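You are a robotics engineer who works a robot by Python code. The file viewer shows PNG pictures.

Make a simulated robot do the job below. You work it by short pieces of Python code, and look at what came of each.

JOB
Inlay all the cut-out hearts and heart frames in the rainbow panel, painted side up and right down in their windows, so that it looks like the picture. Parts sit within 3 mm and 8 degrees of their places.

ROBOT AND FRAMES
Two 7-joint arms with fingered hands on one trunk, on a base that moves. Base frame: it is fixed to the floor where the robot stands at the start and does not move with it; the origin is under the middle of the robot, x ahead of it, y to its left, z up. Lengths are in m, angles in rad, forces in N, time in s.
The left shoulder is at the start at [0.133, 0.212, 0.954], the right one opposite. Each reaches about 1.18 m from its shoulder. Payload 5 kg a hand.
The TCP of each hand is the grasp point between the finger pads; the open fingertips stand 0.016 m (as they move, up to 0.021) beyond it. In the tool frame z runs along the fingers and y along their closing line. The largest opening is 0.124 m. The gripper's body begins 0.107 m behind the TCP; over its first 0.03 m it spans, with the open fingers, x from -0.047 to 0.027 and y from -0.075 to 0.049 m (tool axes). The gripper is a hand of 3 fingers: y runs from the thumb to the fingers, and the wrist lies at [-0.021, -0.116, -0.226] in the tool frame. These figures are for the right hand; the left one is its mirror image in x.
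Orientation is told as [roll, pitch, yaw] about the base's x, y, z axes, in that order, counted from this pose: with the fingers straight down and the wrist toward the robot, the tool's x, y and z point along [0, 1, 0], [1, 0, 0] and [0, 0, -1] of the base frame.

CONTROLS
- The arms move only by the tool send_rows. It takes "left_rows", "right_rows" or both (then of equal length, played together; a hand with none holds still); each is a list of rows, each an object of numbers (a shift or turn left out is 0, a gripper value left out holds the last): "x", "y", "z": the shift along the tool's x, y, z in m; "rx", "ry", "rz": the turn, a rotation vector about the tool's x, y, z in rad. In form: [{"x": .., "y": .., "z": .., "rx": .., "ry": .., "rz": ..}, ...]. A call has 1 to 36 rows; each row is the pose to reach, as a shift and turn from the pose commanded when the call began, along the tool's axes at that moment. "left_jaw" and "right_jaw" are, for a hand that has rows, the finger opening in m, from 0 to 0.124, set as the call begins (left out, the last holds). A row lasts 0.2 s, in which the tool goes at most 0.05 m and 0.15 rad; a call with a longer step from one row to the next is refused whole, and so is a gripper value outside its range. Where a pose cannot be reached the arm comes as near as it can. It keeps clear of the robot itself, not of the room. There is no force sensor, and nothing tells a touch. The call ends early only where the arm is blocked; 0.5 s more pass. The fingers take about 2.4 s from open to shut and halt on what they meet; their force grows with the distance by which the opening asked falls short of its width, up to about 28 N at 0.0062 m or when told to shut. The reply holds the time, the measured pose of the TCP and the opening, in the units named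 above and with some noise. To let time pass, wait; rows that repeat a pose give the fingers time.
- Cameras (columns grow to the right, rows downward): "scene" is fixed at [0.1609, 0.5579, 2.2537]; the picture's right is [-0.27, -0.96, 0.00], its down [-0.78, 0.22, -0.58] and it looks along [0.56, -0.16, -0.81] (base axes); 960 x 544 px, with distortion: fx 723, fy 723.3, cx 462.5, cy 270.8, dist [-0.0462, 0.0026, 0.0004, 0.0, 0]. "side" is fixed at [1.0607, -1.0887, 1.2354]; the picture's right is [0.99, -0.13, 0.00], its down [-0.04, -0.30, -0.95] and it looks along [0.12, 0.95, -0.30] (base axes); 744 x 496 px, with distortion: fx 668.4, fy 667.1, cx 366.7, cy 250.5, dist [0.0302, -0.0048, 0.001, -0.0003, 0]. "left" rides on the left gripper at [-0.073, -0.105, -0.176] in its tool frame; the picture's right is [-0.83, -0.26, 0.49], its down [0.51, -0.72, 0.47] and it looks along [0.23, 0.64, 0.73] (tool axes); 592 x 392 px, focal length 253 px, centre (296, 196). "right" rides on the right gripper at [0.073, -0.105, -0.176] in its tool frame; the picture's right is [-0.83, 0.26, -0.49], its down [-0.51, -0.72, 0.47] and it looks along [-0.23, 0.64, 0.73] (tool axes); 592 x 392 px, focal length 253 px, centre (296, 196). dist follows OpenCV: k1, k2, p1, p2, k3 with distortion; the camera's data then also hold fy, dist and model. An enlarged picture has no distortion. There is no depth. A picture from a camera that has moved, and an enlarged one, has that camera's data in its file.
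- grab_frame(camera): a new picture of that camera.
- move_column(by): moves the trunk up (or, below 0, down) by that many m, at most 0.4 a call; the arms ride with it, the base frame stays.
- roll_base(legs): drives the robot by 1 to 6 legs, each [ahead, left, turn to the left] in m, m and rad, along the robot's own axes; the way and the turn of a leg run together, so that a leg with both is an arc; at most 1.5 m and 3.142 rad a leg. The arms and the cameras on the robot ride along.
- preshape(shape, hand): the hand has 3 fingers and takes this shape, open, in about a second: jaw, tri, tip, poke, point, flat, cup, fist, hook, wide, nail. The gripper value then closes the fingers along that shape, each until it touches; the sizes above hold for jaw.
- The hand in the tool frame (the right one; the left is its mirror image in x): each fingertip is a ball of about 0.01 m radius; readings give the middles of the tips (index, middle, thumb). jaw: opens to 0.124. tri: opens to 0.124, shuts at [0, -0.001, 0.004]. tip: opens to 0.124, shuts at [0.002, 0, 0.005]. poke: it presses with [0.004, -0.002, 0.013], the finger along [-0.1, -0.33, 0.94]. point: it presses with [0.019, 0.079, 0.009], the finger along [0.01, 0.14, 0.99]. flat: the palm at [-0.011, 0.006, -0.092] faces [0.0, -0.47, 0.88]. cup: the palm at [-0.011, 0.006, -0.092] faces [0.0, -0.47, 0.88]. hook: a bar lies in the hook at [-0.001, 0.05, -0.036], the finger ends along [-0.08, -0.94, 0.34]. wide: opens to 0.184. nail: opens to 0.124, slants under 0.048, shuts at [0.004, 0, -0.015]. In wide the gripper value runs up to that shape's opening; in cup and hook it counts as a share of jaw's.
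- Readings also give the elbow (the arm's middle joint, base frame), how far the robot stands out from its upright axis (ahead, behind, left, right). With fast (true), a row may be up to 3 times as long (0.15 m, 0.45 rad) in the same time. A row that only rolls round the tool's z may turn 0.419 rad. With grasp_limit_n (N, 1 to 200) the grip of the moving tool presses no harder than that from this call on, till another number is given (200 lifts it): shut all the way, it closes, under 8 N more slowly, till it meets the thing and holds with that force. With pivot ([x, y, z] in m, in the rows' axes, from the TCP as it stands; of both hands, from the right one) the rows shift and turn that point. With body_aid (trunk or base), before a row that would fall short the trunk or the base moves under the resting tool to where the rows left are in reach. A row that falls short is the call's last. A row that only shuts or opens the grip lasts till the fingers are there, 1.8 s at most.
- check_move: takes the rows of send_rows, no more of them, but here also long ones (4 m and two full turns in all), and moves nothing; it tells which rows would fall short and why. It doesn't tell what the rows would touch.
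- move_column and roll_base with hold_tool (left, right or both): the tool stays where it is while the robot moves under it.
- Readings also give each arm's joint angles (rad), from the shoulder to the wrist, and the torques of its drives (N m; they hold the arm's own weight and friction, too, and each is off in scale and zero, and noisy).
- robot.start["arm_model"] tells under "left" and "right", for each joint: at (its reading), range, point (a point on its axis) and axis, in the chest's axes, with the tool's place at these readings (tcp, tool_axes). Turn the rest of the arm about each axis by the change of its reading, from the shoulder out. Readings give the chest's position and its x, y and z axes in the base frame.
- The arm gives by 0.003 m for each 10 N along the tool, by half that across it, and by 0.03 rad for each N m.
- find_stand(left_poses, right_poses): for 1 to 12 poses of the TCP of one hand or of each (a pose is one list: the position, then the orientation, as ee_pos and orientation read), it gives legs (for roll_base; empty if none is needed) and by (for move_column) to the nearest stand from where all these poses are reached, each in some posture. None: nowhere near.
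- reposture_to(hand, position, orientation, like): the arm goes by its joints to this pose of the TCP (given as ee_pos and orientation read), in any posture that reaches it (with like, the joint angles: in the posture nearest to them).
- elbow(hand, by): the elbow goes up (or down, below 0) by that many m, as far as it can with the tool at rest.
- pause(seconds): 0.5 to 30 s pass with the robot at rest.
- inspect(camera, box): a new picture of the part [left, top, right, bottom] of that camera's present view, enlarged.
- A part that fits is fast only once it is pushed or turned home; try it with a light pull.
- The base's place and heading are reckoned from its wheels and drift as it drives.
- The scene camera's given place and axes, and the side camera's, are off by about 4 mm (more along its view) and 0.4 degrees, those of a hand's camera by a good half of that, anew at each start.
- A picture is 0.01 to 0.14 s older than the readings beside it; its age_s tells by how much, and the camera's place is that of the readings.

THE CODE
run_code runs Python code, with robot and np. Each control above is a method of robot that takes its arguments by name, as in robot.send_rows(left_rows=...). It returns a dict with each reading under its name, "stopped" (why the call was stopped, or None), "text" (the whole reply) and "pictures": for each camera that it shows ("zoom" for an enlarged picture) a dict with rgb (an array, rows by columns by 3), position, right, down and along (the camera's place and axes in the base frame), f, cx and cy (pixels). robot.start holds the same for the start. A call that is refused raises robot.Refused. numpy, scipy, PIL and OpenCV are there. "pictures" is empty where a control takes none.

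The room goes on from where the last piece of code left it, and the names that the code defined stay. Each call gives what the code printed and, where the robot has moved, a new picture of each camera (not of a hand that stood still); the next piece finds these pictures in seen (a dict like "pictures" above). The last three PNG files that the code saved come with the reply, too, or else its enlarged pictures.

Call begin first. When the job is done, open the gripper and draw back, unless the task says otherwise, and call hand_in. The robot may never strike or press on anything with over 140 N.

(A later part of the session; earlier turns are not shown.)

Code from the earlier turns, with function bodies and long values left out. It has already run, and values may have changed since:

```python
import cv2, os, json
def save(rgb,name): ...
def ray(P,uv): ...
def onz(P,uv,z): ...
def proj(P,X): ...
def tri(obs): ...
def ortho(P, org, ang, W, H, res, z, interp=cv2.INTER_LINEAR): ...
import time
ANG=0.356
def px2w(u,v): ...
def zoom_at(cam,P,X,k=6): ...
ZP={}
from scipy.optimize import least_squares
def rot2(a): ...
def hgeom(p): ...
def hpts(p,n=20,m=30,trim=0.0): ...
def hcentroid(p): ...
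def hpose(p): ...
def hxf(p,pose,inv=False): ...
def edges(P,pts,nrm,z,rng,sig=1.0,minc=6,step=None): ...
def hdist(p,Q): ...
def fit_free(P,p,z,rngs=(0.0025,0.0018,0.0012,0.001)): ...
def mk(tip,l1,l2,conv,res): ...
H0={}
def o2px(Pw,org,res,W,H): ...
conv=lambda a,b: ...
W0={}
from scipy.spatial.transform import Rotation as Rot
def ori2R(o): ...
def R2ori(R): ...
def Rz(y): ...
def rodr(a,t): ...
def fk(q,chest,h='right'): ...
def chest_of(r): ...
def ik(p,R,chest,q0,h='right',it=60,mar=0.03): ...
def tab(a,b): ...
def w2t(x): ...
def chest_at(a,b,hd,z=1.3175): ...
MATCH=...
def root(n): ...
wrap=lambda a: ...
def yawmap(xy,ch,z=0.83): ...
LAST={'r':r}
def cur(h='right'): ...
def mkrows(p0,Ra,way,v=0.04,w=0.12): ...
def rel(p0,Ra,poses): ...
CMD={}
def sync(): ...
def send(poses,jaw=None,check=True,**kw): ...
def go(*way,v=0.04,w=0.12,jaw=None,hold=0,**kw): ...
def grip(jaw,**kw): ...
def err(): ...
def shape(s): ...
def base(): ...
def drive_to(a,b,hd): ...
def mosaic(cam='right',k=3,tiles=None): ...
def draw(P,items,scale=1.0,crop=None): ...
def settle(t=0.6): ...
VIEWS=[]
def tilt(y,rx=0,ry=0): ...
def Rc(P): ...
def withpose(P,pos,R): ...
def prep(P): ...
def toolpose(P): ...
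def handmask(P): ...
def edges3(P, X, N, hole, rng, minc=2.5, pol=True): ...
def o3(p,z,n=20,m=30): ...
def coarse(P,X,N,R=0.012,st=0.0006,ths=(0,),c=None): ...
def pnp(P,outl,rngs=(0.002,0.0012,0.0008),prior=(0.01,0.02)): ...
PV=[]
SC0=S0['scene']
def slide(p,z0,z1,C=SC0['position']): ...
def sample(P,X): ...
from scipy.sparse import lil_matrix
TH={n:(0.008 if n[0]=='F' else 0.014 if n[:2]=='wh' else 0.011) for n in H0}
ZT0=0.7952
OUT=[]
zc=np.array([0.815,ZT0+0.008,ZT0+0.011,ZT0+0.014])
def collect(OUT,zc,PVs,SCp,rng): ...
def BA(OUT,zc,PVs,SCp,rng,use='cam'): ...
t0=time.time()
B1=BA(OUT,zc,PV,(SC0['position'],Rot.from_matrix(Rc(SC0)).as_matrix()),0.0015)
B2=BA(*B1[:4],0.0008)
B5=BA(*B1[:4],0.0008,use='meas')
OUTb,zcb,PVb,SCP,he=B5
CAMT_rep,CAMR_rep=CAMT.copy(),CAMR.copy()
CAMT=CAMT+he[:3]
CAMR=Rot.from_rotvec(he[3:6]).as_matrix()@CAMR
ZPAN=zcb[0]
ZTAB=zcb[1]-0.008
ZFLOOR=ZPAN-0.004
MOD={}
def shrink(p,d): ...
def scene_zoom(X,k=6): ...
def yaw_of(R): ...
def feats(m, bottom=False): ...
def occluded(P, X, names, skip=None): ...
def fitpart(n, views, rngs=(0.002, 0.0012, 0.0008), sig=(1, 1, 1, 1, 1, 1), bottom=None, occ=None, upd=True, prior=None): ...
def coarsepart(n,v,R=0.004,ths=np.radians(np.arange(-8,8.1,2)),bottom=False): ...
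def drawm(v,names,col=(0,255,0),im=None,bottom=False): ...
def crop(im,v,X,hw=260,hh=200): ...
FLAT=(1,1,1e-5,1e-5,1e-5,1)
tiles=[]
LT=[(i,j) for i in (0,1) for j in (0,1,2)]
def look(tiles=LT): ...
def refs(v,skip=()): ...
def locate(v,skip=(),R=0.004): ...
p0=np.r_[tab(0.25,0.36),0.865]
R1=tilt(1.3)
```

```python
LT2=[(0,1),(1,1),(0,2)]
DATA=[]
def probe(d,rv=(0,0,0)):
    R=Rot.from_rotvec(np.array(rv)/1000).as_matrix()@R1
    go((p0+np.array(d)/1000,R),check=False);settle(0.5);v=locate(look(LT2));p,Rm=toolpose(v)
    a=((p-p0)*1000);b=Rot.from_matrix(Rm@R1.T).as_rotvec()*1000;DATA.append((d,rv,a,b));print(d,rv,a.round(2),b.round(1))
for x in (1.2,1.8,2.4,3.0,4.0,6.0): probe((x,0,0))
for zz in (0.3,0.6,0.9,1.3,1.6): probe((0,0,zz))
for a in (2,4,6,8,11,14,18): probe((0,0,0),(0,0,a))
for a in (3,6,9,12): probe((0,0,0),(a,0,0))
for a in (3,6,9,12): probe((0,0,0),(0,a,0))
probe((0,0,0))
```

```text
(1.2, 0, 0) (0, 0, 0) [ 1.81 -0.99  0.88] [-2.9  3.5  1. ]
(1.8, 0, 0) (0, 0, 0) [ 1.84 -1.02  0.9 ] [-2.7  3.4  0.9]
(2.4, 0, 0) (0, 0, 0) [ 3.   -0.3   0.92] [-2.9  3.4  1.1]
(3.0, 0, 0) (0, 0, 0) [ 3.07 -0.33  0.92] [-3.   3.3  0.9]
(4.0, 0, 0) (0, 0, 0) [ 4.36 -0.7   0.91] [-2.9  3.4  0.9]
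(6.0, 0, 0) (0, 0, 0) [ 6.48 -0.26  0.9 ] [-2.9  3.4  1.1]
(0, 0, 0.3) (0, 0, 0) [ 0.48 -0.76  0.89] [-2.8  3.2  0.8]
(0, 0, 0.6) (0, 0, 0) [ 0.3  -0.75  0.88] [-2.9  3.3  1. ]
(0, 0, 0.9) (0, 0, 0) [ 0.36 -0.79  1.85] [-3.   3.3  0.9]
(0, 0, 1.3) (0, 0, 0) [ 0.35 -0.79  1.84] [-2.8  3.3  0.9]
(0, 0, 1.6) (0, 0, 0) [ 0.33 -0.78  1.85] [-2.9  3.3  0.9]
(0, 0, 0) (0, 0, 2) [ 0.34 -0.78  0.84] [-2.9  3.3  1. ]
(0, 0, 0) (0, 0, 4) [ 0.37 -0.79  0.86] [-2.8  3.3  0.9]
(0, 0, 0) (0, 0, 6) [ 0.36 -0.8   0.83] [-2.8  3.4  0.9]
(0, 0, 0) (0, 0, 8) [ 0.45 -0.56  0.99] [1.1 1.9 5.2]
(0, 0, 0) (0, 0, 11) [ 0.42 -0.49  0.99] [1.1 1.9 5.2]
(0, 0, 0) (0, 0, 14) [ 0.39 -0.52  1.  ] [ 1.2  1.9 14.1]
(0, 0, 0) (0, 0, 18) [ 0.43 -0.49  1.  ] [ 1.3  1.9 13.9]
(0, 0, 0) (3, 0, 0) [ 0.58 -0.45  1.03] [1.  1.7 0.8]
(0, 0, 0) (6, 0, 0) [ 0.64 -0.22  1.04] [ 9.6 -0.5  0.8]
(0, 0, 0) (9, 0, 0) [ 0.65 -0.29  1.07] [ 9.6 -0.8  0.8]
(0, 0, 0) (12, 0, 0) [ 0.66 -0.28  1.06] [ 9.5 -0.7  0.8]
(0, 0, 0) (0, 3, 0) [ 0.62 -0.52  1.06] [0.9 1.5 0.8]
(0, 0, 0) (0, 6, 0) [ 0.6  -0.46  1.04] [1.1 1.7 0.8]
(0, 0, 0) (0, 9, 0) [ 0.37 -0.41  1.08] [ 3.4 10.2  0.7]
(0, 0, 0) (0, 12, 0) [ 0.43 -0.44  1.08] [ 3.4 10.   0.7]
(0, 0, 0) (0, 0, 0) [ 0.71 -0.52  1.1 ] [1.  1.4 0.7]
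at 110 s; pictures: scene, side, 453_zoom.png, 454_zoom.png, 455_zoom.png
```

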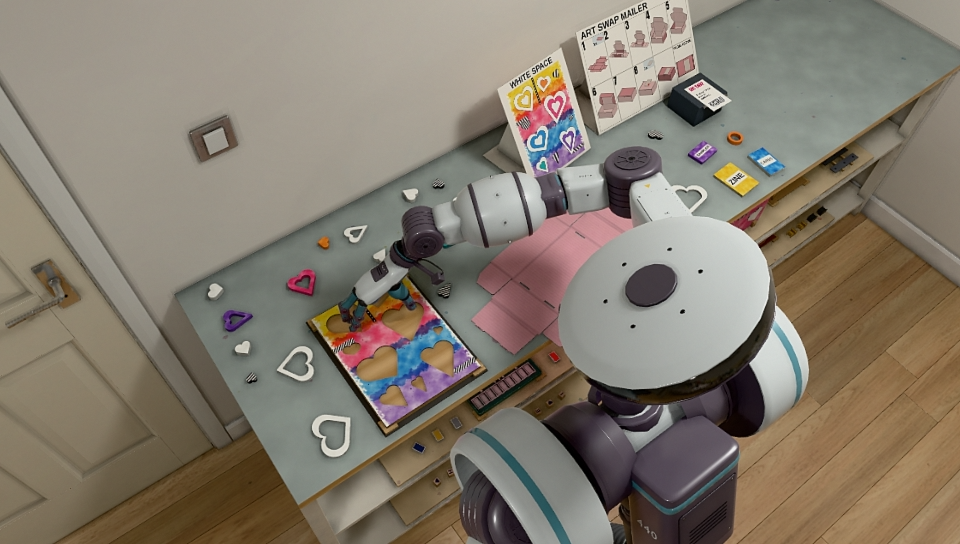

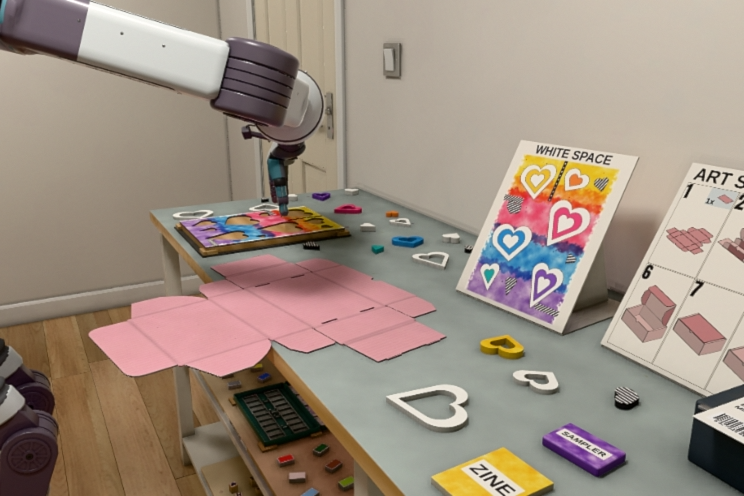

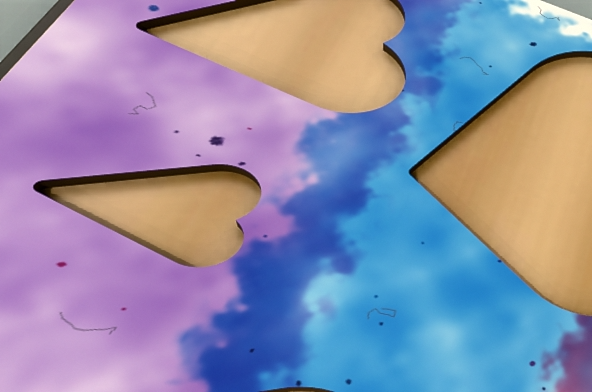

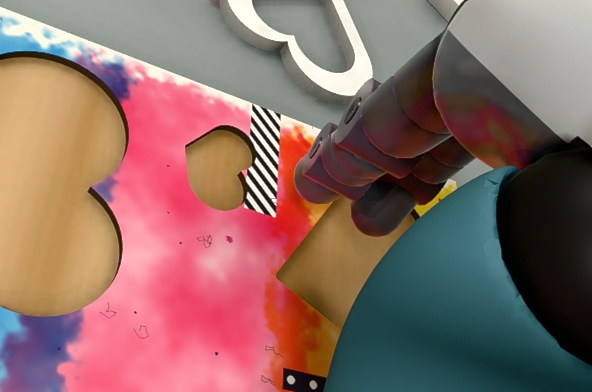

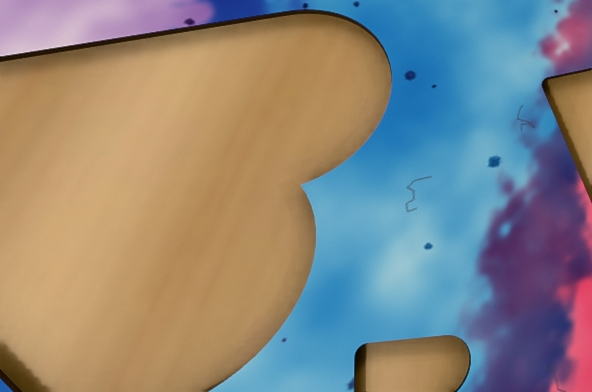

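```python
GA=np.radians(-14.6);GR=Rot.from_euler('z',GA).as_matrix();DQ=np.radians(0.5)
shape('tri');r=grip(0.11);print(r['right_fingertips'],r['right_grip_width'])
def hull_pts(m):
    a,_=hpts(m['outer'],60,120);return a
def target(n):
    # pose (pos of top-face origin, R) of part n in its place
    par=MOD[MATCH[n]];hole=par['outer'] if par['win'] else par['hole'];m=MOD[n]
    if MATCH[n] in MATCH and not par['placed']: pp,pR=target(MATCH[n])
    else: pp,pR=par['pos'],par['R']
    P=hpts(m['outer'],20,30,0.15)[0]
    f=lambda x:(hdist(hole,P@rot2(x[2]).T+x[:2])+0.00047)*1000
    if '_rel' not in m: m['_rel']=least_squares(f,np.zeros(3),x_scale=[1e-3,1e-3,0.02],diff_step=None).x
    x=m['_rel'];y=yaw_of(pR)
    return np.r_[pp[:2]+rot2(y)@x[:2],ZFLOOR+m['th']],Rot.from_euler('z',y+x[2]).as_matrix()
def cands(n,sh):
    m=MOD[n];t,c1,r1,a1,b1,c2,r2,a2,b2,N=hgeom(m['outer']);U=lambda a:np.array([np.cos(a),np.sin(a)]);P=hull_pts(m);out=[]
    e=(c2-c1)/np.linalg.norm(c2-c1)
    for nm,c,d in [('LL+',c1,e),('LL-',c1,-e),('S1f',c2,U(a1)),('S1t',c2,-U(a1)),('S2f',c1,U(b2)),('S2t',c1,-U(b2))]:
        xs=np.array([-d[1],d[0]]);X=(P-c)@xs;Y=(P-c)@d
        fx=[0.012,-0.012] if sh=='tri' else [0.0];rb=0.0092
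        yf=[]
        for x in fx:
            k=abs(X-x)<rb
            yf.append((Y[k]+np.sqrt(rb**2-(X[k]-x)**2)).max() if k.any() else np.nan)
        k=abs(X)<0.0102;yt=(Y[k]-np.sqrt(0.0102**2-X[k]**2)).min()
        if not np.isfinite(yf).all() or np.ptp(yf)>0.0015: continue
        if nm[0]=='S':
            foot=abs((t-c)@xs)
            if foot<(0.016 if (sh=='tri' and nm[2]=='f') else 0.005): continue
        mid=(np.mean(yf)+yt)/2;half=(np.mean(yf)-yt)/2
        out.append(dict(name=nm,sh=sh,c=c+d*mid,ang=np.arctan2(d[1],d[0]),half=half,fx=fx,width=2*half-0.0205,com=-c@xs))
    return out
def gpose(g,pos,R):
    y=yaw_of(R);return pos[:2]+rot2(y)@g['c'],y+g['ang']
def room(n,g,pos,R,zb,extra=0.006):
    # least clearance of the finger balls (bottom at zb) to other parts
    c,y=gpose(g,pos,R);d=np.array([np.cos(y),np.sin(y)]);xs=np.array([-d[1],d[0]]);best=(0.05,None)
    B=np.array([c+d*(g['half']+e)+xs*x for x in g['fx'] for e in (0,extra)]+[c-d*(g['half']+e) for e in (0,extra)])
    for k,m in MOD.items():
        if k==n or m['win'] or m['pos'][2]<zb+0.0003 or np.linalg.norm(m['pos'][:2]-c)>0.2: continue
        Q=hpts(m['outer'])[0]@m['R'][:2,:2].T+m['pos'][:2];dd=np.linalg.norm(B[:,None]-Q[None],axis=2).min()-0.011
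        if dd<best[0]:best=(dd,k)
    return best
SEEDS=[[1.55,0.64,-1.47,1.71,1.37,-0.86,-0.18],[1.62,0.5,-1.66,1.97,0.68,-1.78,2.06],[1.7,0.5,-1.5,1.3,2.0,-1.5,-2.0],[1.5,0.8,-1.3,1.0,0.3,-1.5,2.5]]
def reach(p,y,ch):
    b=None
    for q0 in SEEDS:
        q,e=ik(np.array(p),Rz(y),ch,q0,it=40,mar=0.08)
        if e<1e-3 and q[3]>0.25: return q
    return None
def plan(n,shs=('tri','tip'),ch=None,verbose=True):
    ch=chest_of(LAST['r']) if ch is None else ch;m=MOD[n];tp,tR=target(n);res=[]
    for sh in shs:
        for g in cands(n,sh):
            c0,y0=gpose(g,m['pos'],m['R']);c1,y1=gpose(g,tp,tR)
            q0=reach(np.r_[c0,ZTAB+0.02],y0,ch);q1=reach(np.r_[c1,ZPAN+0.02],y1,ch)
            if q0 is None or q1 is None: continue
            ra=room(n,g,m['pos'],m['R'],ZTAB);rb=room(n,g,tp,tR,MOD[MATCH[n]]['pos'][2] if MOD[MATCH[n]]['placed'] or MOD[MATCH[n]]['win'] else 1)
            res.append(g)
            if verbose: print(n,sh,g['name'],'w %.0f com %.0f'%(g['width']*1000,g['com']*1000),'yaw %.0f -> %.0f'%(np.degrees(wrap(y0-ANG)),np.degrees(wrap(y1-ANG))),'room %.0f %s / %.0f %s'%(ra[0]*1000,ra[1],rb[0]*1000,rb[1]),'q6',q0[5].round(2),q1[5].round(2),'q4',q0[3].round(2))
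    return res
for n in MATCH:
    if not plan(n,('tri',) if MOD[n]['hole'] is not None else ('tip',)): print(n,'-- none')
```

```text
[[0.012, 0.0634, 0.0044], [-0.0121, 0.0645, 0.0049], [-0.0002, -0.064, 0.0043]] 0.1091
Fa tri LL+ w 86 com 9 yaw -21 -> 104 room 50 None / 50 None q6 -1.66 -1.09 q4 1.27
Fa tri S2f w 77 com -10 yaw 24 -> 149 room 43 st1 / 50 None q6 -1.17 -1.58 q4 1.41
Fb tri LL+ w 100 com 7 yaw 179 -> 100 room 50 None / 50 None q6 -1.59 -0.91 q4 1.03
Fb tri S1f w 90 com 10 yaw -44 -> -123 room 50 None / 50 None q6 -1.92 -1.9 q4 1.49
Fb tri S1t w 88 com -10 yaw 136 -> 57 room 50 None / 50 None q6 -1.15 -0.93 q4 1.37
Fb tri S2t w 78 com 18 yaw 57 -> -22 room 50 None / 50 None q6 -1.04 -1.91 q4 1.74
Fc tri S1f w 73 com -4 yaw -40 -> -125 room 46 st3 / 50 None q6 -1.35 -1.92 q4 1.37
Fc tri S2t w 69 com -5 yaw 17 -> -67 room 26 st3 / 50 None q6 -0.7 -1.91 q4 1.31
Fd tri LL+ w 98 com 12 yaw 49 -> 76 room 50 None / 50 None q6 -1.14 -0.81 q4 0.83
Fd tri S1f w 89 com 7 yaw -171 -> -144 room 50 None / 50 None q6 -1.79 -1.91 q4 0.9
Fd tri S1t w 87 com -7 yaw 9 -> 36 room 50 None / 50 None q6 -0.48 -0.99 q4 1.29
Fd tri S2f w 92 com -2 yaw 84 -> 111 room 50 None / 50 None q6 -1.63 -1.11 q4 0.45
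Fd tri S2t w 90 com 2 yaw -96 -> -69 room 50 None / 50 None q6 -1.31 -1.89 q4 1.48
Forange tri LL+ w 58 com 4 yaw -71 -> 75 room 34 yellow / 50 None q6 -1.06 -0.84 q4 1.14
Forange tri S1t w 46 com -7 yaw -126 -> 20 room 32 yellow / 50 None q6 -1.5 -1.09 q4 0.56
Fteal tri S1f w 49 com -3 yaw -25 -> -100 room 45 wh3 / 50 None q6 -1.22 -1.9 q4 0.88
Fteal tri S2t w 43 com -2 yaw 34 -> -41 room 20 orange / 50 None q6 -0.72 -1.87 q4 0.82
st1 tip LL- w 22 com -3 yaw 63 -> -118 room 20 Fa / 50 None q6 -0.77 -1.88 q4 0.94
st1 tip S1f w 19 com 2 yaw 20 -> -161 room 33 wh2 / 50 None q6 -1.11 -1.83 q4 1.04
st2 tip LL+ w 28 com 8 yaw -150 -> 101 room 50 None / 50 None q6 -1.89 -0.88 q4 1.27
st2 tip S1f w 26 com -4 yaw 2 -> -108 room 50 None / 50 None q6 -1.25 -1.9 q4 1.94
st2 tip S1t w 26 com 4 yaw -178 -> 72 room 50 None / 50 None q6 -1.79 -0.86 q4 1.21
st2 tip S2t w 27 com -5 yaw 49 -> -61 room 50 None / 50 None q6 -0.73 -1.9 q4 1.82
st3 tip S1f w 27 com 1 yaw 25 -> -101 room 27 Fc / 50 None q6 -0.72 -1.92 q4 0.79
st3 tip S2f w 26 com -3 yaw -78 -> 156 room 20 wh4 / 50 None q6 -1.41 -1.7 q4 0.37
st4 -- none
yellow tri LL+ w 59 com 6 yaw -54 -> 104 room 33 Forange / 50 None q6 -0.99 -1.09 q4 1.35
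yellow tri S1t w 52 com -4 yaw -94 -> 64 room 22 Forange / 50 None q6 -1.47 -0.8 q4 1.15
yellow tri S2f w 53 com -7 yaw -9 -> 149 room 50 None / 50 None q6 -0.53 -1.58 q4 1.26
blue tri S2t w 53 com 12 yaw 36 -> -22 room 28 wh4 / 50 None q6 -0.72 -1.91 q4 1.17
purple -- none
pink tri S1t w 59 com -5 yaw 52 -> 36 room 50 None / 50 None q6 -0.75 -0.99 q4 0.76
orange tip LL+ w 32 com 2 yaw -23 -> 75 room 40 Fteal / 50 None q6 -1.11 -0.84 q4 0.58
orange tip S2f w 28 com -4 yaw 18 -> 117 room 39 Fteal / 50 None q6 -0.76 -1.26 q4 0.7
teal tip LL+ w 27 com 5 yaw 137 -> 105 room 36 blue / 50 None q6 -1.65 -0.91 q4 0.71
teal tip S1f w 26 com -2 yaw -68 -> -99 room 50 None / 50 None q6 -1.85 -1.9 q4 1.43
teal tip S1t w 26 com 2 yaw 112 -> 81 room 50 None / 50 None q6 -1.39 -0.85 q4 0.93
teal tip S2f w 25 com 1 yaw 171 -> 139 room 24 blue / 50 None q6 -1.87 -1.2 q4 0.55
teal tip S2t w 25 com -1 yaw -9 -> -41 room 24 blue / 50 None q6 -1.15 -1.88 q4 1.63
wh1 -- none
wh2 tip S1t w 31 com -2 yaw 53 -> 64 room 41 purple / 50 None q6 -0.74 -0.8 q4 0.65
wh3 tip LL- w 30 com -6 yaw 25 -> -100 room 40 Fteal / 50 None q6 -0.84 -1.85 q4 1.35
wh3 tip S1f w 29 com -2 yaw -0 -> -125 room 41 Fteal / 50 None q6 -1.12 -1.92 q4 1.39
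wh3 tip S2t w 28 com -2 yaw 58 -> -67 room 49 Fteal / 50 None q6 -0.78 -1.92 q4 1.16
wh4 tip LL+ w 40 com 5 yaw -58 -> 77 room 27 blue / 50 None q6 -1.37 -0.81 q4 0.68
wh4 tip S2f w 36 com -1 yaw -23 -> 112 room 18 blue / 50 None q6 -1.05 -1.11 q4 0.92
at 112 s; pictures: scene, right, side
```

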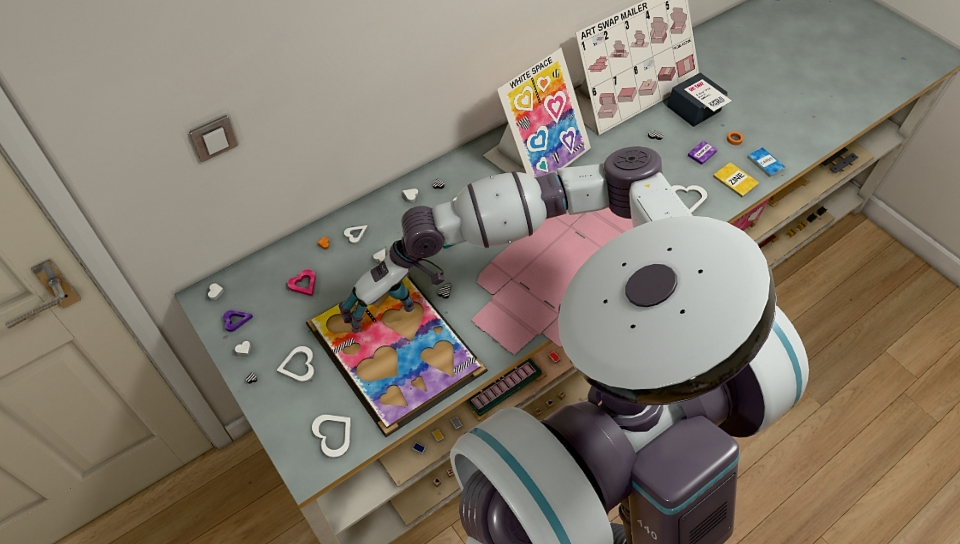

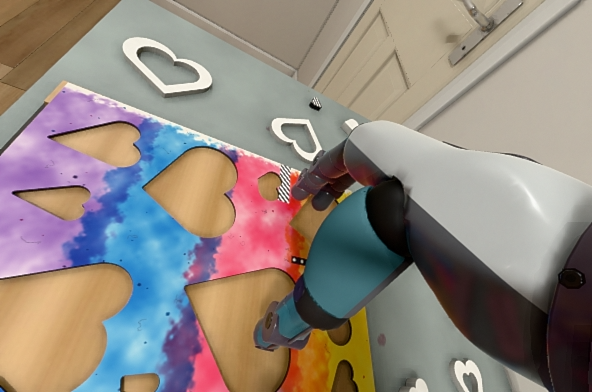

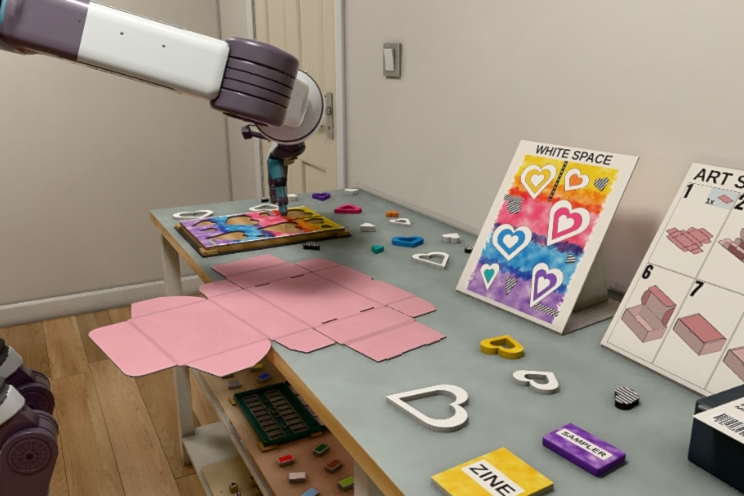

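```python
def refs(v,skip=(),allp=False):
    o=[];occ=[k for k in MOD if not MOD[k]['win']]
    for n,m in MOD.items():
        if n in skip or n==HELD.get('n'): continue
        if not(m['win'] or m['placed'] or (allp and not n.startswith('st'))): continue
        if (m['pos']-v['position'])@v['along']<0.03 or np.linalg.norm(m['pos']-v['position'])>0.6: continue
        for X,N,h,b in feats(m):
            Xw,Nw=X@m['R'].T+m['pos'],N@m['R'].T;k=~occluded(v,Xw,occ,n)&sample(v,Xw)[1]
            if k.sum()>3:o.append((Xw[k],Nw[k],h))
    return o
HELD={}
def locate(v,skip=(),R=0.004,allp=True):
    o=refs(v,skip,allp);X=np.vstack([a[0] for a in o]);N=np.vstack([a[1] for a in o]);st=max(1,len(X)//250);X,N=X[::st],N[::st]
    b=coarse(v,X,N,R,0.0005);v1=withpose(v,v['position']-b[1],Rc(v))
    q,x,md,ng,n=pnp(v1,o,(0.0015,0.001,0.0007),prior=(0.002,0.004));q['fit']=(round(float(md),2),int(ng),n);return q
def snap(d): return GR@(np.round(GR.T@np.array(d)*1000)/1000)
def step(d,rv=(0,0,0),v=0.004,st=0.5,**kw):
    d=snap(d);rv=GR@(np.round(GR.T@np.array(rv,float)/DQ)*DQ)
    r=go((CMD['p']+d,Rot.from_rotvec(rv).as_matrix()@CMD['R']),v=v,check=False,**kw)
    if st: settle(st)
    return d,rv
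ZSAFE=0.885
def travel(xy,y,z,zs=None,dy=None):
    zs=ZSAFE if zs is None else zs;p,R=CMD['p'],CMD['R'];y0=R2ori(R)[2]
    # yaw way never crosses -140 deg (table frame)
    un=lambda a:(a-ANG+np.radians(140))%(2*np.pi)-np.radians(140)+ANG
    a0,a1=un(y0),un(y)
    if dy is not None: a1=a0+dy
    way=[]
    if p[2]<zs-1e-4: way+=mkrows(p,R,[(np.r_[p[:2],min(zs,p[2]+0.016)],R)],0.006)+mkrows(np.r_[p[:2],min(zs,p[2]+0.016)],R,[(np.r_[p[:2],zs],R)],0.02)
    ps=np.r_[p[:2],max(zs,p[2])];pe=np.r_[xy,max(zs,z)]
    n=max(1,int(np.ceil(max(np.linalg.norm(pe-ps)/0.035,abs(a1-a0)/0.11))));tl=Rot.from_matrix(R@Rz(y0).T).as_rotvec()
    for k in range(1,n+1): way.append((ps+(pe-ps)*k/n,Rot.from_rotvec(tl*max(0,1-k/min(n,n if np.linalg.norm(tl)>0.1 else 1))).as_matrix()@Rz(a0+(a1-a0)*k/n)))
    if z<zs: way+=mkrows(pe,Rz(a1),[(np.r_[xy,z],Rz(a1))],0.015)
    r=send(way);settle(0.6);return r
def show(v,names,X,name='m.png',extra=None,bottom=False):
    a=crop(drawm(v,names,bottom=bottom),v,X,380,300)
    if extra is not None:
        b=crop(drawm(extra,names,bottom=bottom),extra,X,190,150);a=np.hstack([a,cv2.resize(b,None,fx=2,fy=2,interpolation=cv2.INTER_CUBIC)])
    save(a,name)
def getg(n,sh,nm): return [g for g in cands(n,sh) if g['name']==nm][0]
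n='Fa';g=getg(n,'tri','LL+');c,y=gpose(g,MOD[n]['pos'],MOD[n]['R'])
grip(g['width']+0.016)
travel(c,y,ZTAB+0.035)
v=locate(look());p,R=toolpose(v);print(v['fit'],(p-CMD['p'])*1000,Rot.from_matrix(R@CMD['R'].T).as_rotvec()*1000,LAST['r']['right_fingertips'],LAST['r']['right_joint angles'])
step(np.r_[c,ZTAB+0.021]-p,Rot.from_matrix(Rz(y)@R.T).as_rotvec())
for i in range(7):
    v=locate(look());p,R=toolpose(v);print('cmd %.1f'%((CMD['p'][2]-ZTAB)*1000),((p-np.r_[c,ZTAB])*1000).round(2),(Rot.from_matrix(R@Rz(y).T).as_rotvec()*1000).round(1),LAST['r']['right_fingertips'],v['fit'])
    if i and pz-p[2]<0.0005: break
    pz=p[2];step([0,0,-0.001])
step([0,0,0.004])
show(v,[n],MOD[n]['pos'],extra=scene_zoom(MOD[n]['pos']))
```

```text
(0.13, 626, 638) [ 0.7539 -1.8847  0.6785] [ 4.1139 -2.0362 -1.186 ] [[0.0121, 0.0596, 0.0046], [-0.0118, 0.0614, 0.0051], [0.0002, -0.0617, 0.0039]] [1.468, -0.094, -1.564, 1.297, 0.492, -1.623, 1.763]
cmd 20.0 [-0.7  -0.3  21.16] [-5.1  0.3 -1.5] [[0.0121, 0.0596, 0.0046], [-0.0118, 0.0614, 0.0051], [0.0002, -0.0617, 0.0039]] (0.11, 627, 630)
cmd 19.0 [-0.76 -0.26 20.19] [-5.1  0.4 -1.5] [[0.0121, 0.0596, 0.0046], [-0.0118, 0.0614, 0.0051], [0.0002, -0.0617, 0.0039]] (0.11, 624, 629)
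cmd 18.0 [-0.79 -0.2  19.24] [-5.   0.4 -1.5] [[0.0121, 0.0596, 0.0046], [-0.0118, 0.0614, 0.0051], [0.0002, -0.0617, 0.0039]] (0.11, 638, 644)
cmd 17.0 [-0.8  -0.18 18.27] [-5.   0.5 -1.5] [[0.0121, 0.0596, 0.0046], [-0.0118, 0.0614, 0.0051], [0.0002, -0.0617, 0.0039]] (0.11, 633, 638)
cmd 16.0 [-0.83 -0.13 17.3 ] [-5.   0.4 -1.5] [[0.0121, 0.0596, 0.0046], [-0.0118, 0.0614, 0.0051], [0.0002, -0.0617, 0.0039]] (0.11, 628, 637)
cmd 15.0 [-0.84 -0.11 16.32] [-5.   0.4 -1.4] [[0.0121, 0.0596, 0.0046], [-0.0118, 0.0614, 0.0051], [0.0002, -0.0617, 0.0039]] (0.11, 624, 633)
cmd 14.0 [-0.79 -0.02 15.11] [-5.   0.4 -1.4] [[0.0121, 0.0596, 0.0046], [-0.0118, 0.0614, 0.0051], [0.0002, -0.0617, 0.0039]] (0.11, 621, 629)
at 128 s; pictures: scene, right, side, m.png
```

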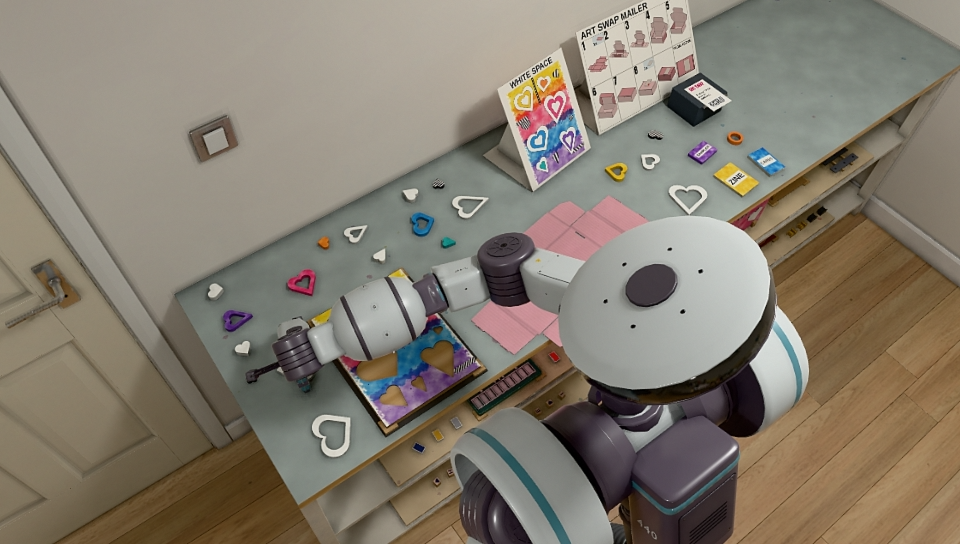

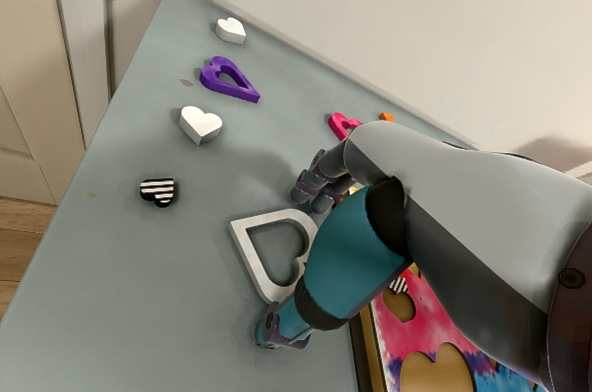

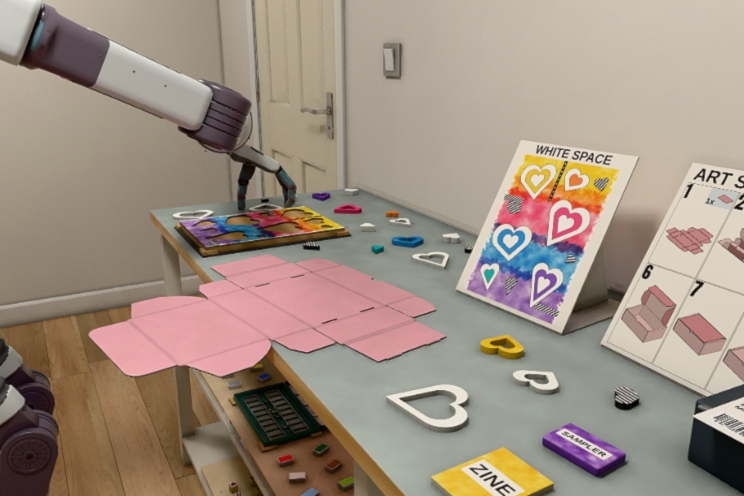

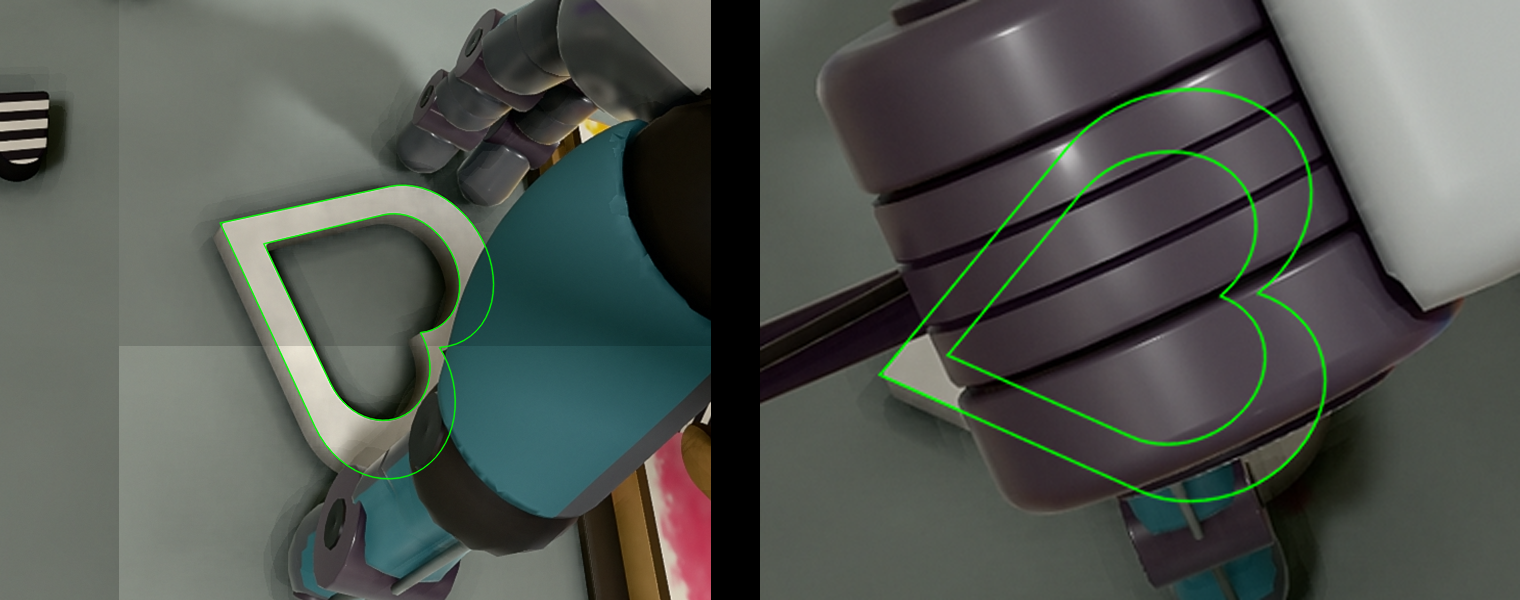

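```python
step([0,0,-0.004])
for i in range(5):
    v=locate(look());p,R=toolpose(v);print('cmd %.1f'%((CMD['p'][2]-ZTAB)*1000),((p-np.r_[c,ZTAB])*1000).round(2),(Rot.from_matrix(R@Rz(y).T).as_rotvec()*1000).round(1),LAST['r']['right_fingertips'],v['fit'],np.round(LAST['r']['right_joint torques'],1))
    if i and pz-p[2]<0.0005: break
    pz=p[2]
    if i<4: step([0,0,-0.001])
step([0,0,0.005])
v=locate(look());p,R=toolpose(v);print(((p-np.r_[c,ZTAB])*1000).round(2),LAST['r']['right_fingertips'])
show(v,[n],MOD[n]['pos'])
```

```text
cmd 13.0 [-0.73 -0.02 14.66] [-5.4 -1.  -1.4] [[0.0121, 0.0596, 0.0046], [-0.0118, 0.0614, 0.0051], [0.0002, -0.0617, 0.0039]] (0.11, 623, 631) [56.8 -8.5 17.9  5.7 -0.7 -0.1 -0.2]
cmd 12.0 [-1.    0.01 14.78] [-6.  -7.  -1.4] [[0.0121, 0.0596, 0.0046], [-0.0118, 0.0614, 0.0051], [0.0002, -0.0617, 0.0039]] (0.11, 629, 634) [54.2 -9.  15.9  5.4 -0.2 -0.1 -0.1]
[-0.41 -0.34 18.31] [[0.0121, 0.0596, 0.0046], [-0.0118, 0.0614, 0.0051], [0.0002, -0.0617, 0.0039]]
at 131 s; pictures: scene, side, m.png
```

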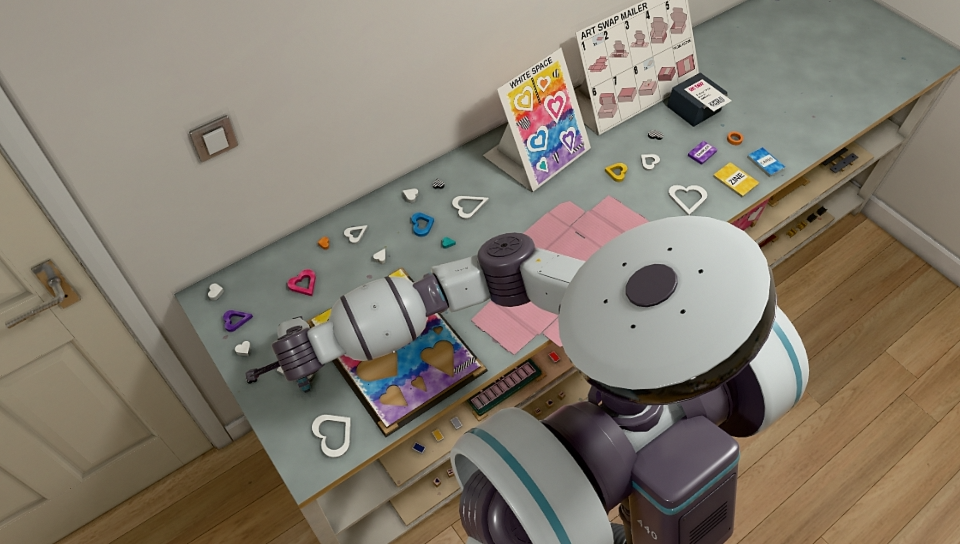

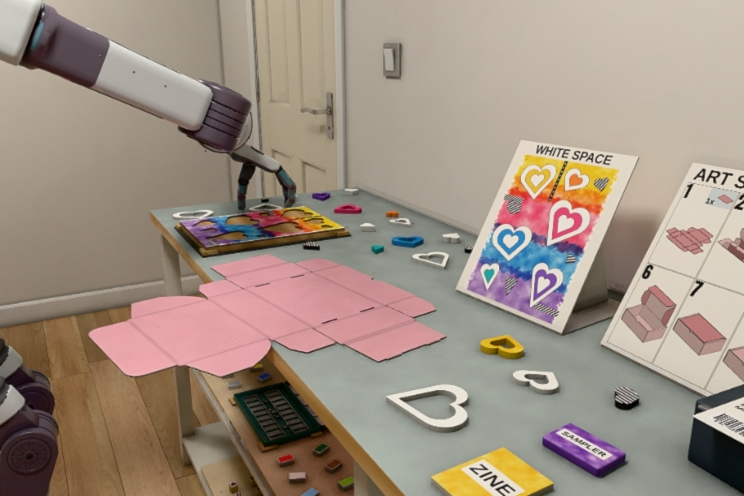

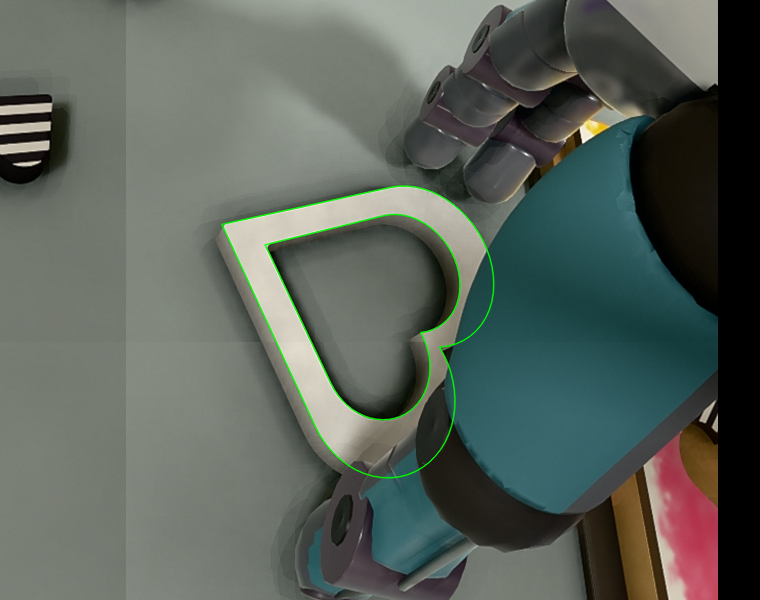

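```python
step(np.r_[c,ZTAB+0.0165]-p)
v=locate(look());p,R=toolpose(v);print(((p-np.r_[c,ZTAB])*1000).round(2))
r=grip(0.0,grasp_limit_n=8);r=settle(0.8);print(r['right_grip_width'],r['right_fingertips'])
HELD['n']=n
def meas(n,scene=False,sig=(0.002,0.002,0.002,0.03,0.03,0.05),coarse_R=0.002):
    v=locate(look());p,R=toolpose(v);m=MOD[n]
    if 'rel' in HELD: m['pos']=p+R@HELD['rel'][0];m['R']=R@HELD['rel'][1]
    if coarse_R: coarsepart(n,v,coarse_R,np.radians([-4,-2,0,2,4]),n.startswith('st'))
    vs=[v]+([scene_zoom(m['pos'])] if scene else [])
    q=fitpart(n,vs,(0.0015,0.001,0.0007),sig)
    HELD['rel']=(R.T@(m['pos']-p),R.T@m['R'])
    return vs,q,p,R
def desc(n):
    m=MOD[n];return 'pos %s top-tab %.2f tilt %s yaw %.2f'%((m['pos'][:2]*1000).round(2),(m['pos'][2]-ZTAB)*1000,np.degrees(m['R'][:2,2]).round(2),np.degrees(yaw_of(m['R'])))
print(desc(n));vs,q,p,R=meas(n);print(desc(n),q['good'],q['sd'],HELD['rel'][0])
step([0,0,0.01]);vs,q,p,R=meas(n);print(desc(n),q['good'],q['sd'],HELD['rel'][0])
settle(3);vs,q,p,R=meas(n);print(desc(n),q['good'],q['sd'],HELD['rel'][0],LAST['r']['right_fingertips'])
show(vs[0],[n],MOD[n]['pos'])
```

```text
[-0.47 -0.26 16.38]
0.0783 [[0.0119, 0.0491, 0.005], [-0.0134, 0.0475, 0.0052], [0.0003, -0.0514, 0.0037]]
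pos [1011.89  707.38] top-tab 8.00 tilt [ 0. -0.] yaw -91.38
pos [1009.87  708.23] top-tab 7.80 tilt [-0.11 -0.11] yaw -92.27 [(111, 111)] [0.2114 0.0865 0.3748 3.6712 3.9222 1.9622] [0.0099 0.0005 0.0096]
pos [1012.65  708.67] top-tab 15.32 tilt [-0.97  1.34] yaw -92.75 [(35, 56)] [ 0.7127  0.2013  1.4841 24.4148 12.352   8.0632] [0.0099 0.003  0.0108]
pos [1014.83  706.59] top-tab 14.97 tilt [-0.87  1.87] yaw -92.85 [(36, 54)] [ 0.6132  0.1847  1.3643 23.5329  9.9619  7.8916] [0.0079 0.0052 0.0111] [[0.012, 0.005, 0.0052], [-0.0121, 0.0054, 0.0041], [0.0, -0.0066, 0.0032]]
at 140 s; pictures: scene, right, side, m.png
```

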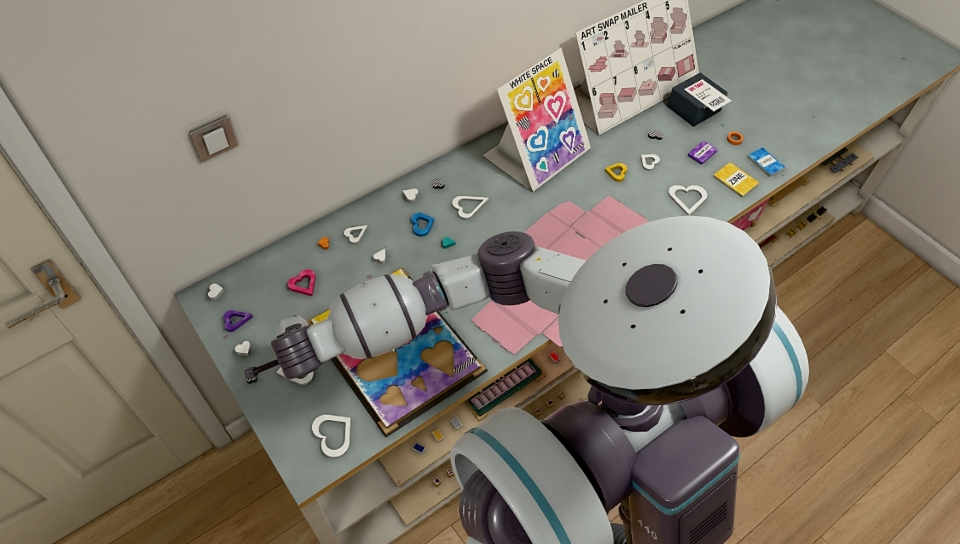

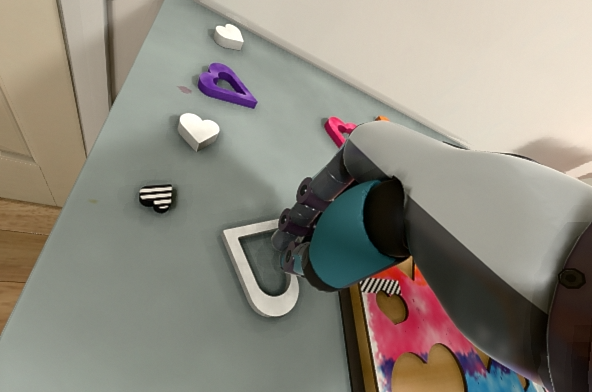

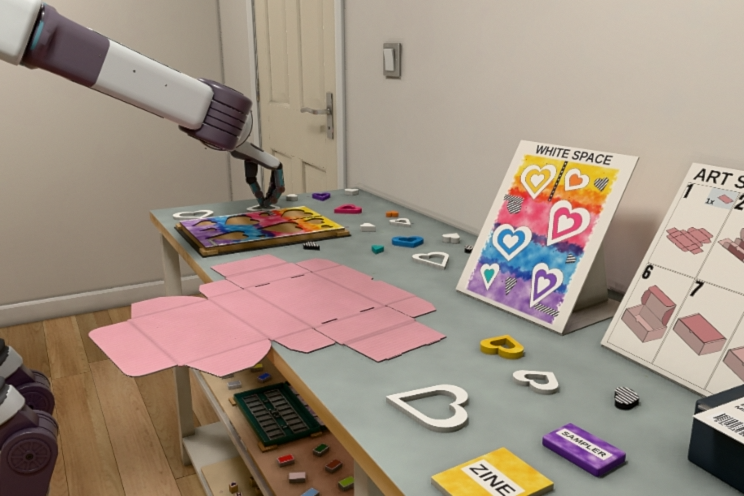

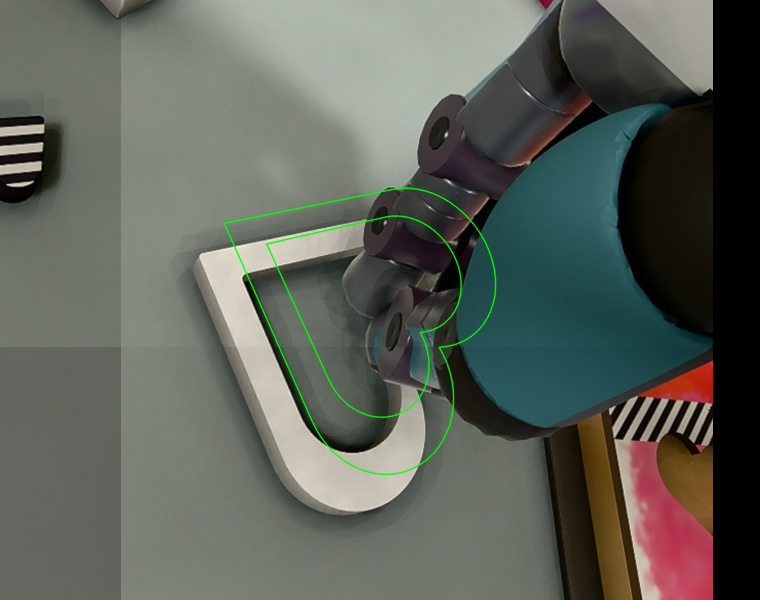

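```python
HELD.clear()
step([0,0,0.015]);grip(g['width']+0.014)
def resee(n,v=None,R=0.006):
    m=MOD[n];m['pos'][2]=ZTAB+m['th'];m['R']=Rot.from_euler('z',yaw_of(m['R'])).as_matrix()
    v=locate(look(),skip=[n]) if v is None else v
    coarsepart(n,v,R,np.radians(np.arange(-8,8.1,2)),n.startswith('st'));q=fitpart(n,[v],(0.0015,0.001,0.0007),FLAT);return v,q
MOD[n]['pos'][:2]=[1.0099,0.7082]
v,q=resee(n);print(desc(n),q['good'])
def align_pick(n,g,h,v):
    c,y=gpose(g,MOD[n]['pos'],MOD[n]['R']);p,R=toolpose(v)
    if p[2]-ZTAB>h+0.016:
        step(np.r_[c,ZTAB+h+0.012]-p,Rot.from_matrix(Rz(y)@R.T).as_rotvec(),v=0.008);v=locate(look());p,R=toolpose(v)
    step(np.r_[c,ZTAB+h+0.002]-p,Rot.from_matrix(Rz(y)@R.T).as_rotvec());v=locate(look());p,R=toolpose(v)
    d,rv=step(np.r_[c,ZTAB+h]-p);print('pick off',((p+d-np.r_[c,ZTAB])*1000).round(2),(Rot.from_matrix(R@Rz(y).T).as_rotvec()*1000).round(1),v['fit'])
align_pick(n,g,0.0151,v)
r=grip(0.0,grasp_limit_n=3);print(r['time_s'],r['right_grip_width']);r=settle(1.0);print(r['right_grip_width'],r['right_fingertips'])
HELD['n']=n
vs,q,p,R=meas(n);print(desc(n),q['good'],q['sd'],HELD['rel'][0]*1000,(p[2]-ZTAB)*1000)
step([0,0,0.004]);vs,q,p,R=meas(n);print(desc(n),q['good'],HELD['rel'][0]*1000,LAST['r']['right_grip_width'])
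for i in range(3):
    settle(3);vs,q,p,R=meas(n);print(desc(n),q['good'],HELD['rel'][0]*1000,LAST['r']['right_grip_width'],LAST['r']['right_fingertips'])
show(vs[0],[n],MOD[n]['pos'])
```

```text
pos [1005.49  708.54] top-tab 8.00 tilt [ 0. -0.] yaw -93.11 [(162, 162)]
pick off [ 0.    0.33 15.28] [ 3.8 -2.  -1.8] (0.11, 675, 685)
147.6 0.0821
0.0819 [[0.0113, 0.0512, 0.0048], [-0.0127, 0.0512, 0.0053], [-0.0003, -0.0525, 0.0027]]
pos [1005.    708.44] top-tab 7.89 tilt [-0.09 -0.18] yaw -93.13 [(109, 109)] [0.2242 0.0951 0.395  3.8296 3.9737 2.0473] [8.2006 1.549  7.77  ] 15.6220806765891
pos [1005.27  708.71] top-tab 8.14 tilt [ 0.02 -0.19] yaw -92.95 [(105, 105)] [ 8.5907  1.5784 11.7957] 0.0727
pos [1005.39  708.67] top-tab 7.87 tilt [-0.06 -0.12] yaw -93.00 [(103, 103)] [ 8.5599  1.6594 12.2077] 0.0708 [[0.0122, 0.0463, 0.0049], [-0.0126, 0.047, 0.005], [-0.0002, -0.0439, 0.0035]]
pos [1005.4  708.7] top-tab 7.77 tilt [-0.06 -0.04] yaw -93.04 [(103, 103)] [ 8.564   1.7083 12.3082] 0.0708 [[0.0122, 0.0463, 0.0049], [-0.0126, 0.047, 0.005], [-0.0002, -0.0439, 0.0035]]
pos [1005.4  708.7] top-tab 7.72 tilt [-0.1  -0.02] yaw -93.05 [(103, 103)] [ 8.545   1.7367 12.3802] 0.0708 [[0.0122, 0.0463, 0.0049], [-0.0126, 0.047, 0.005], [-0.0002, -0.0439, 0.0035]]
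at 159 s; pictures: scene, right, side, m.png
```

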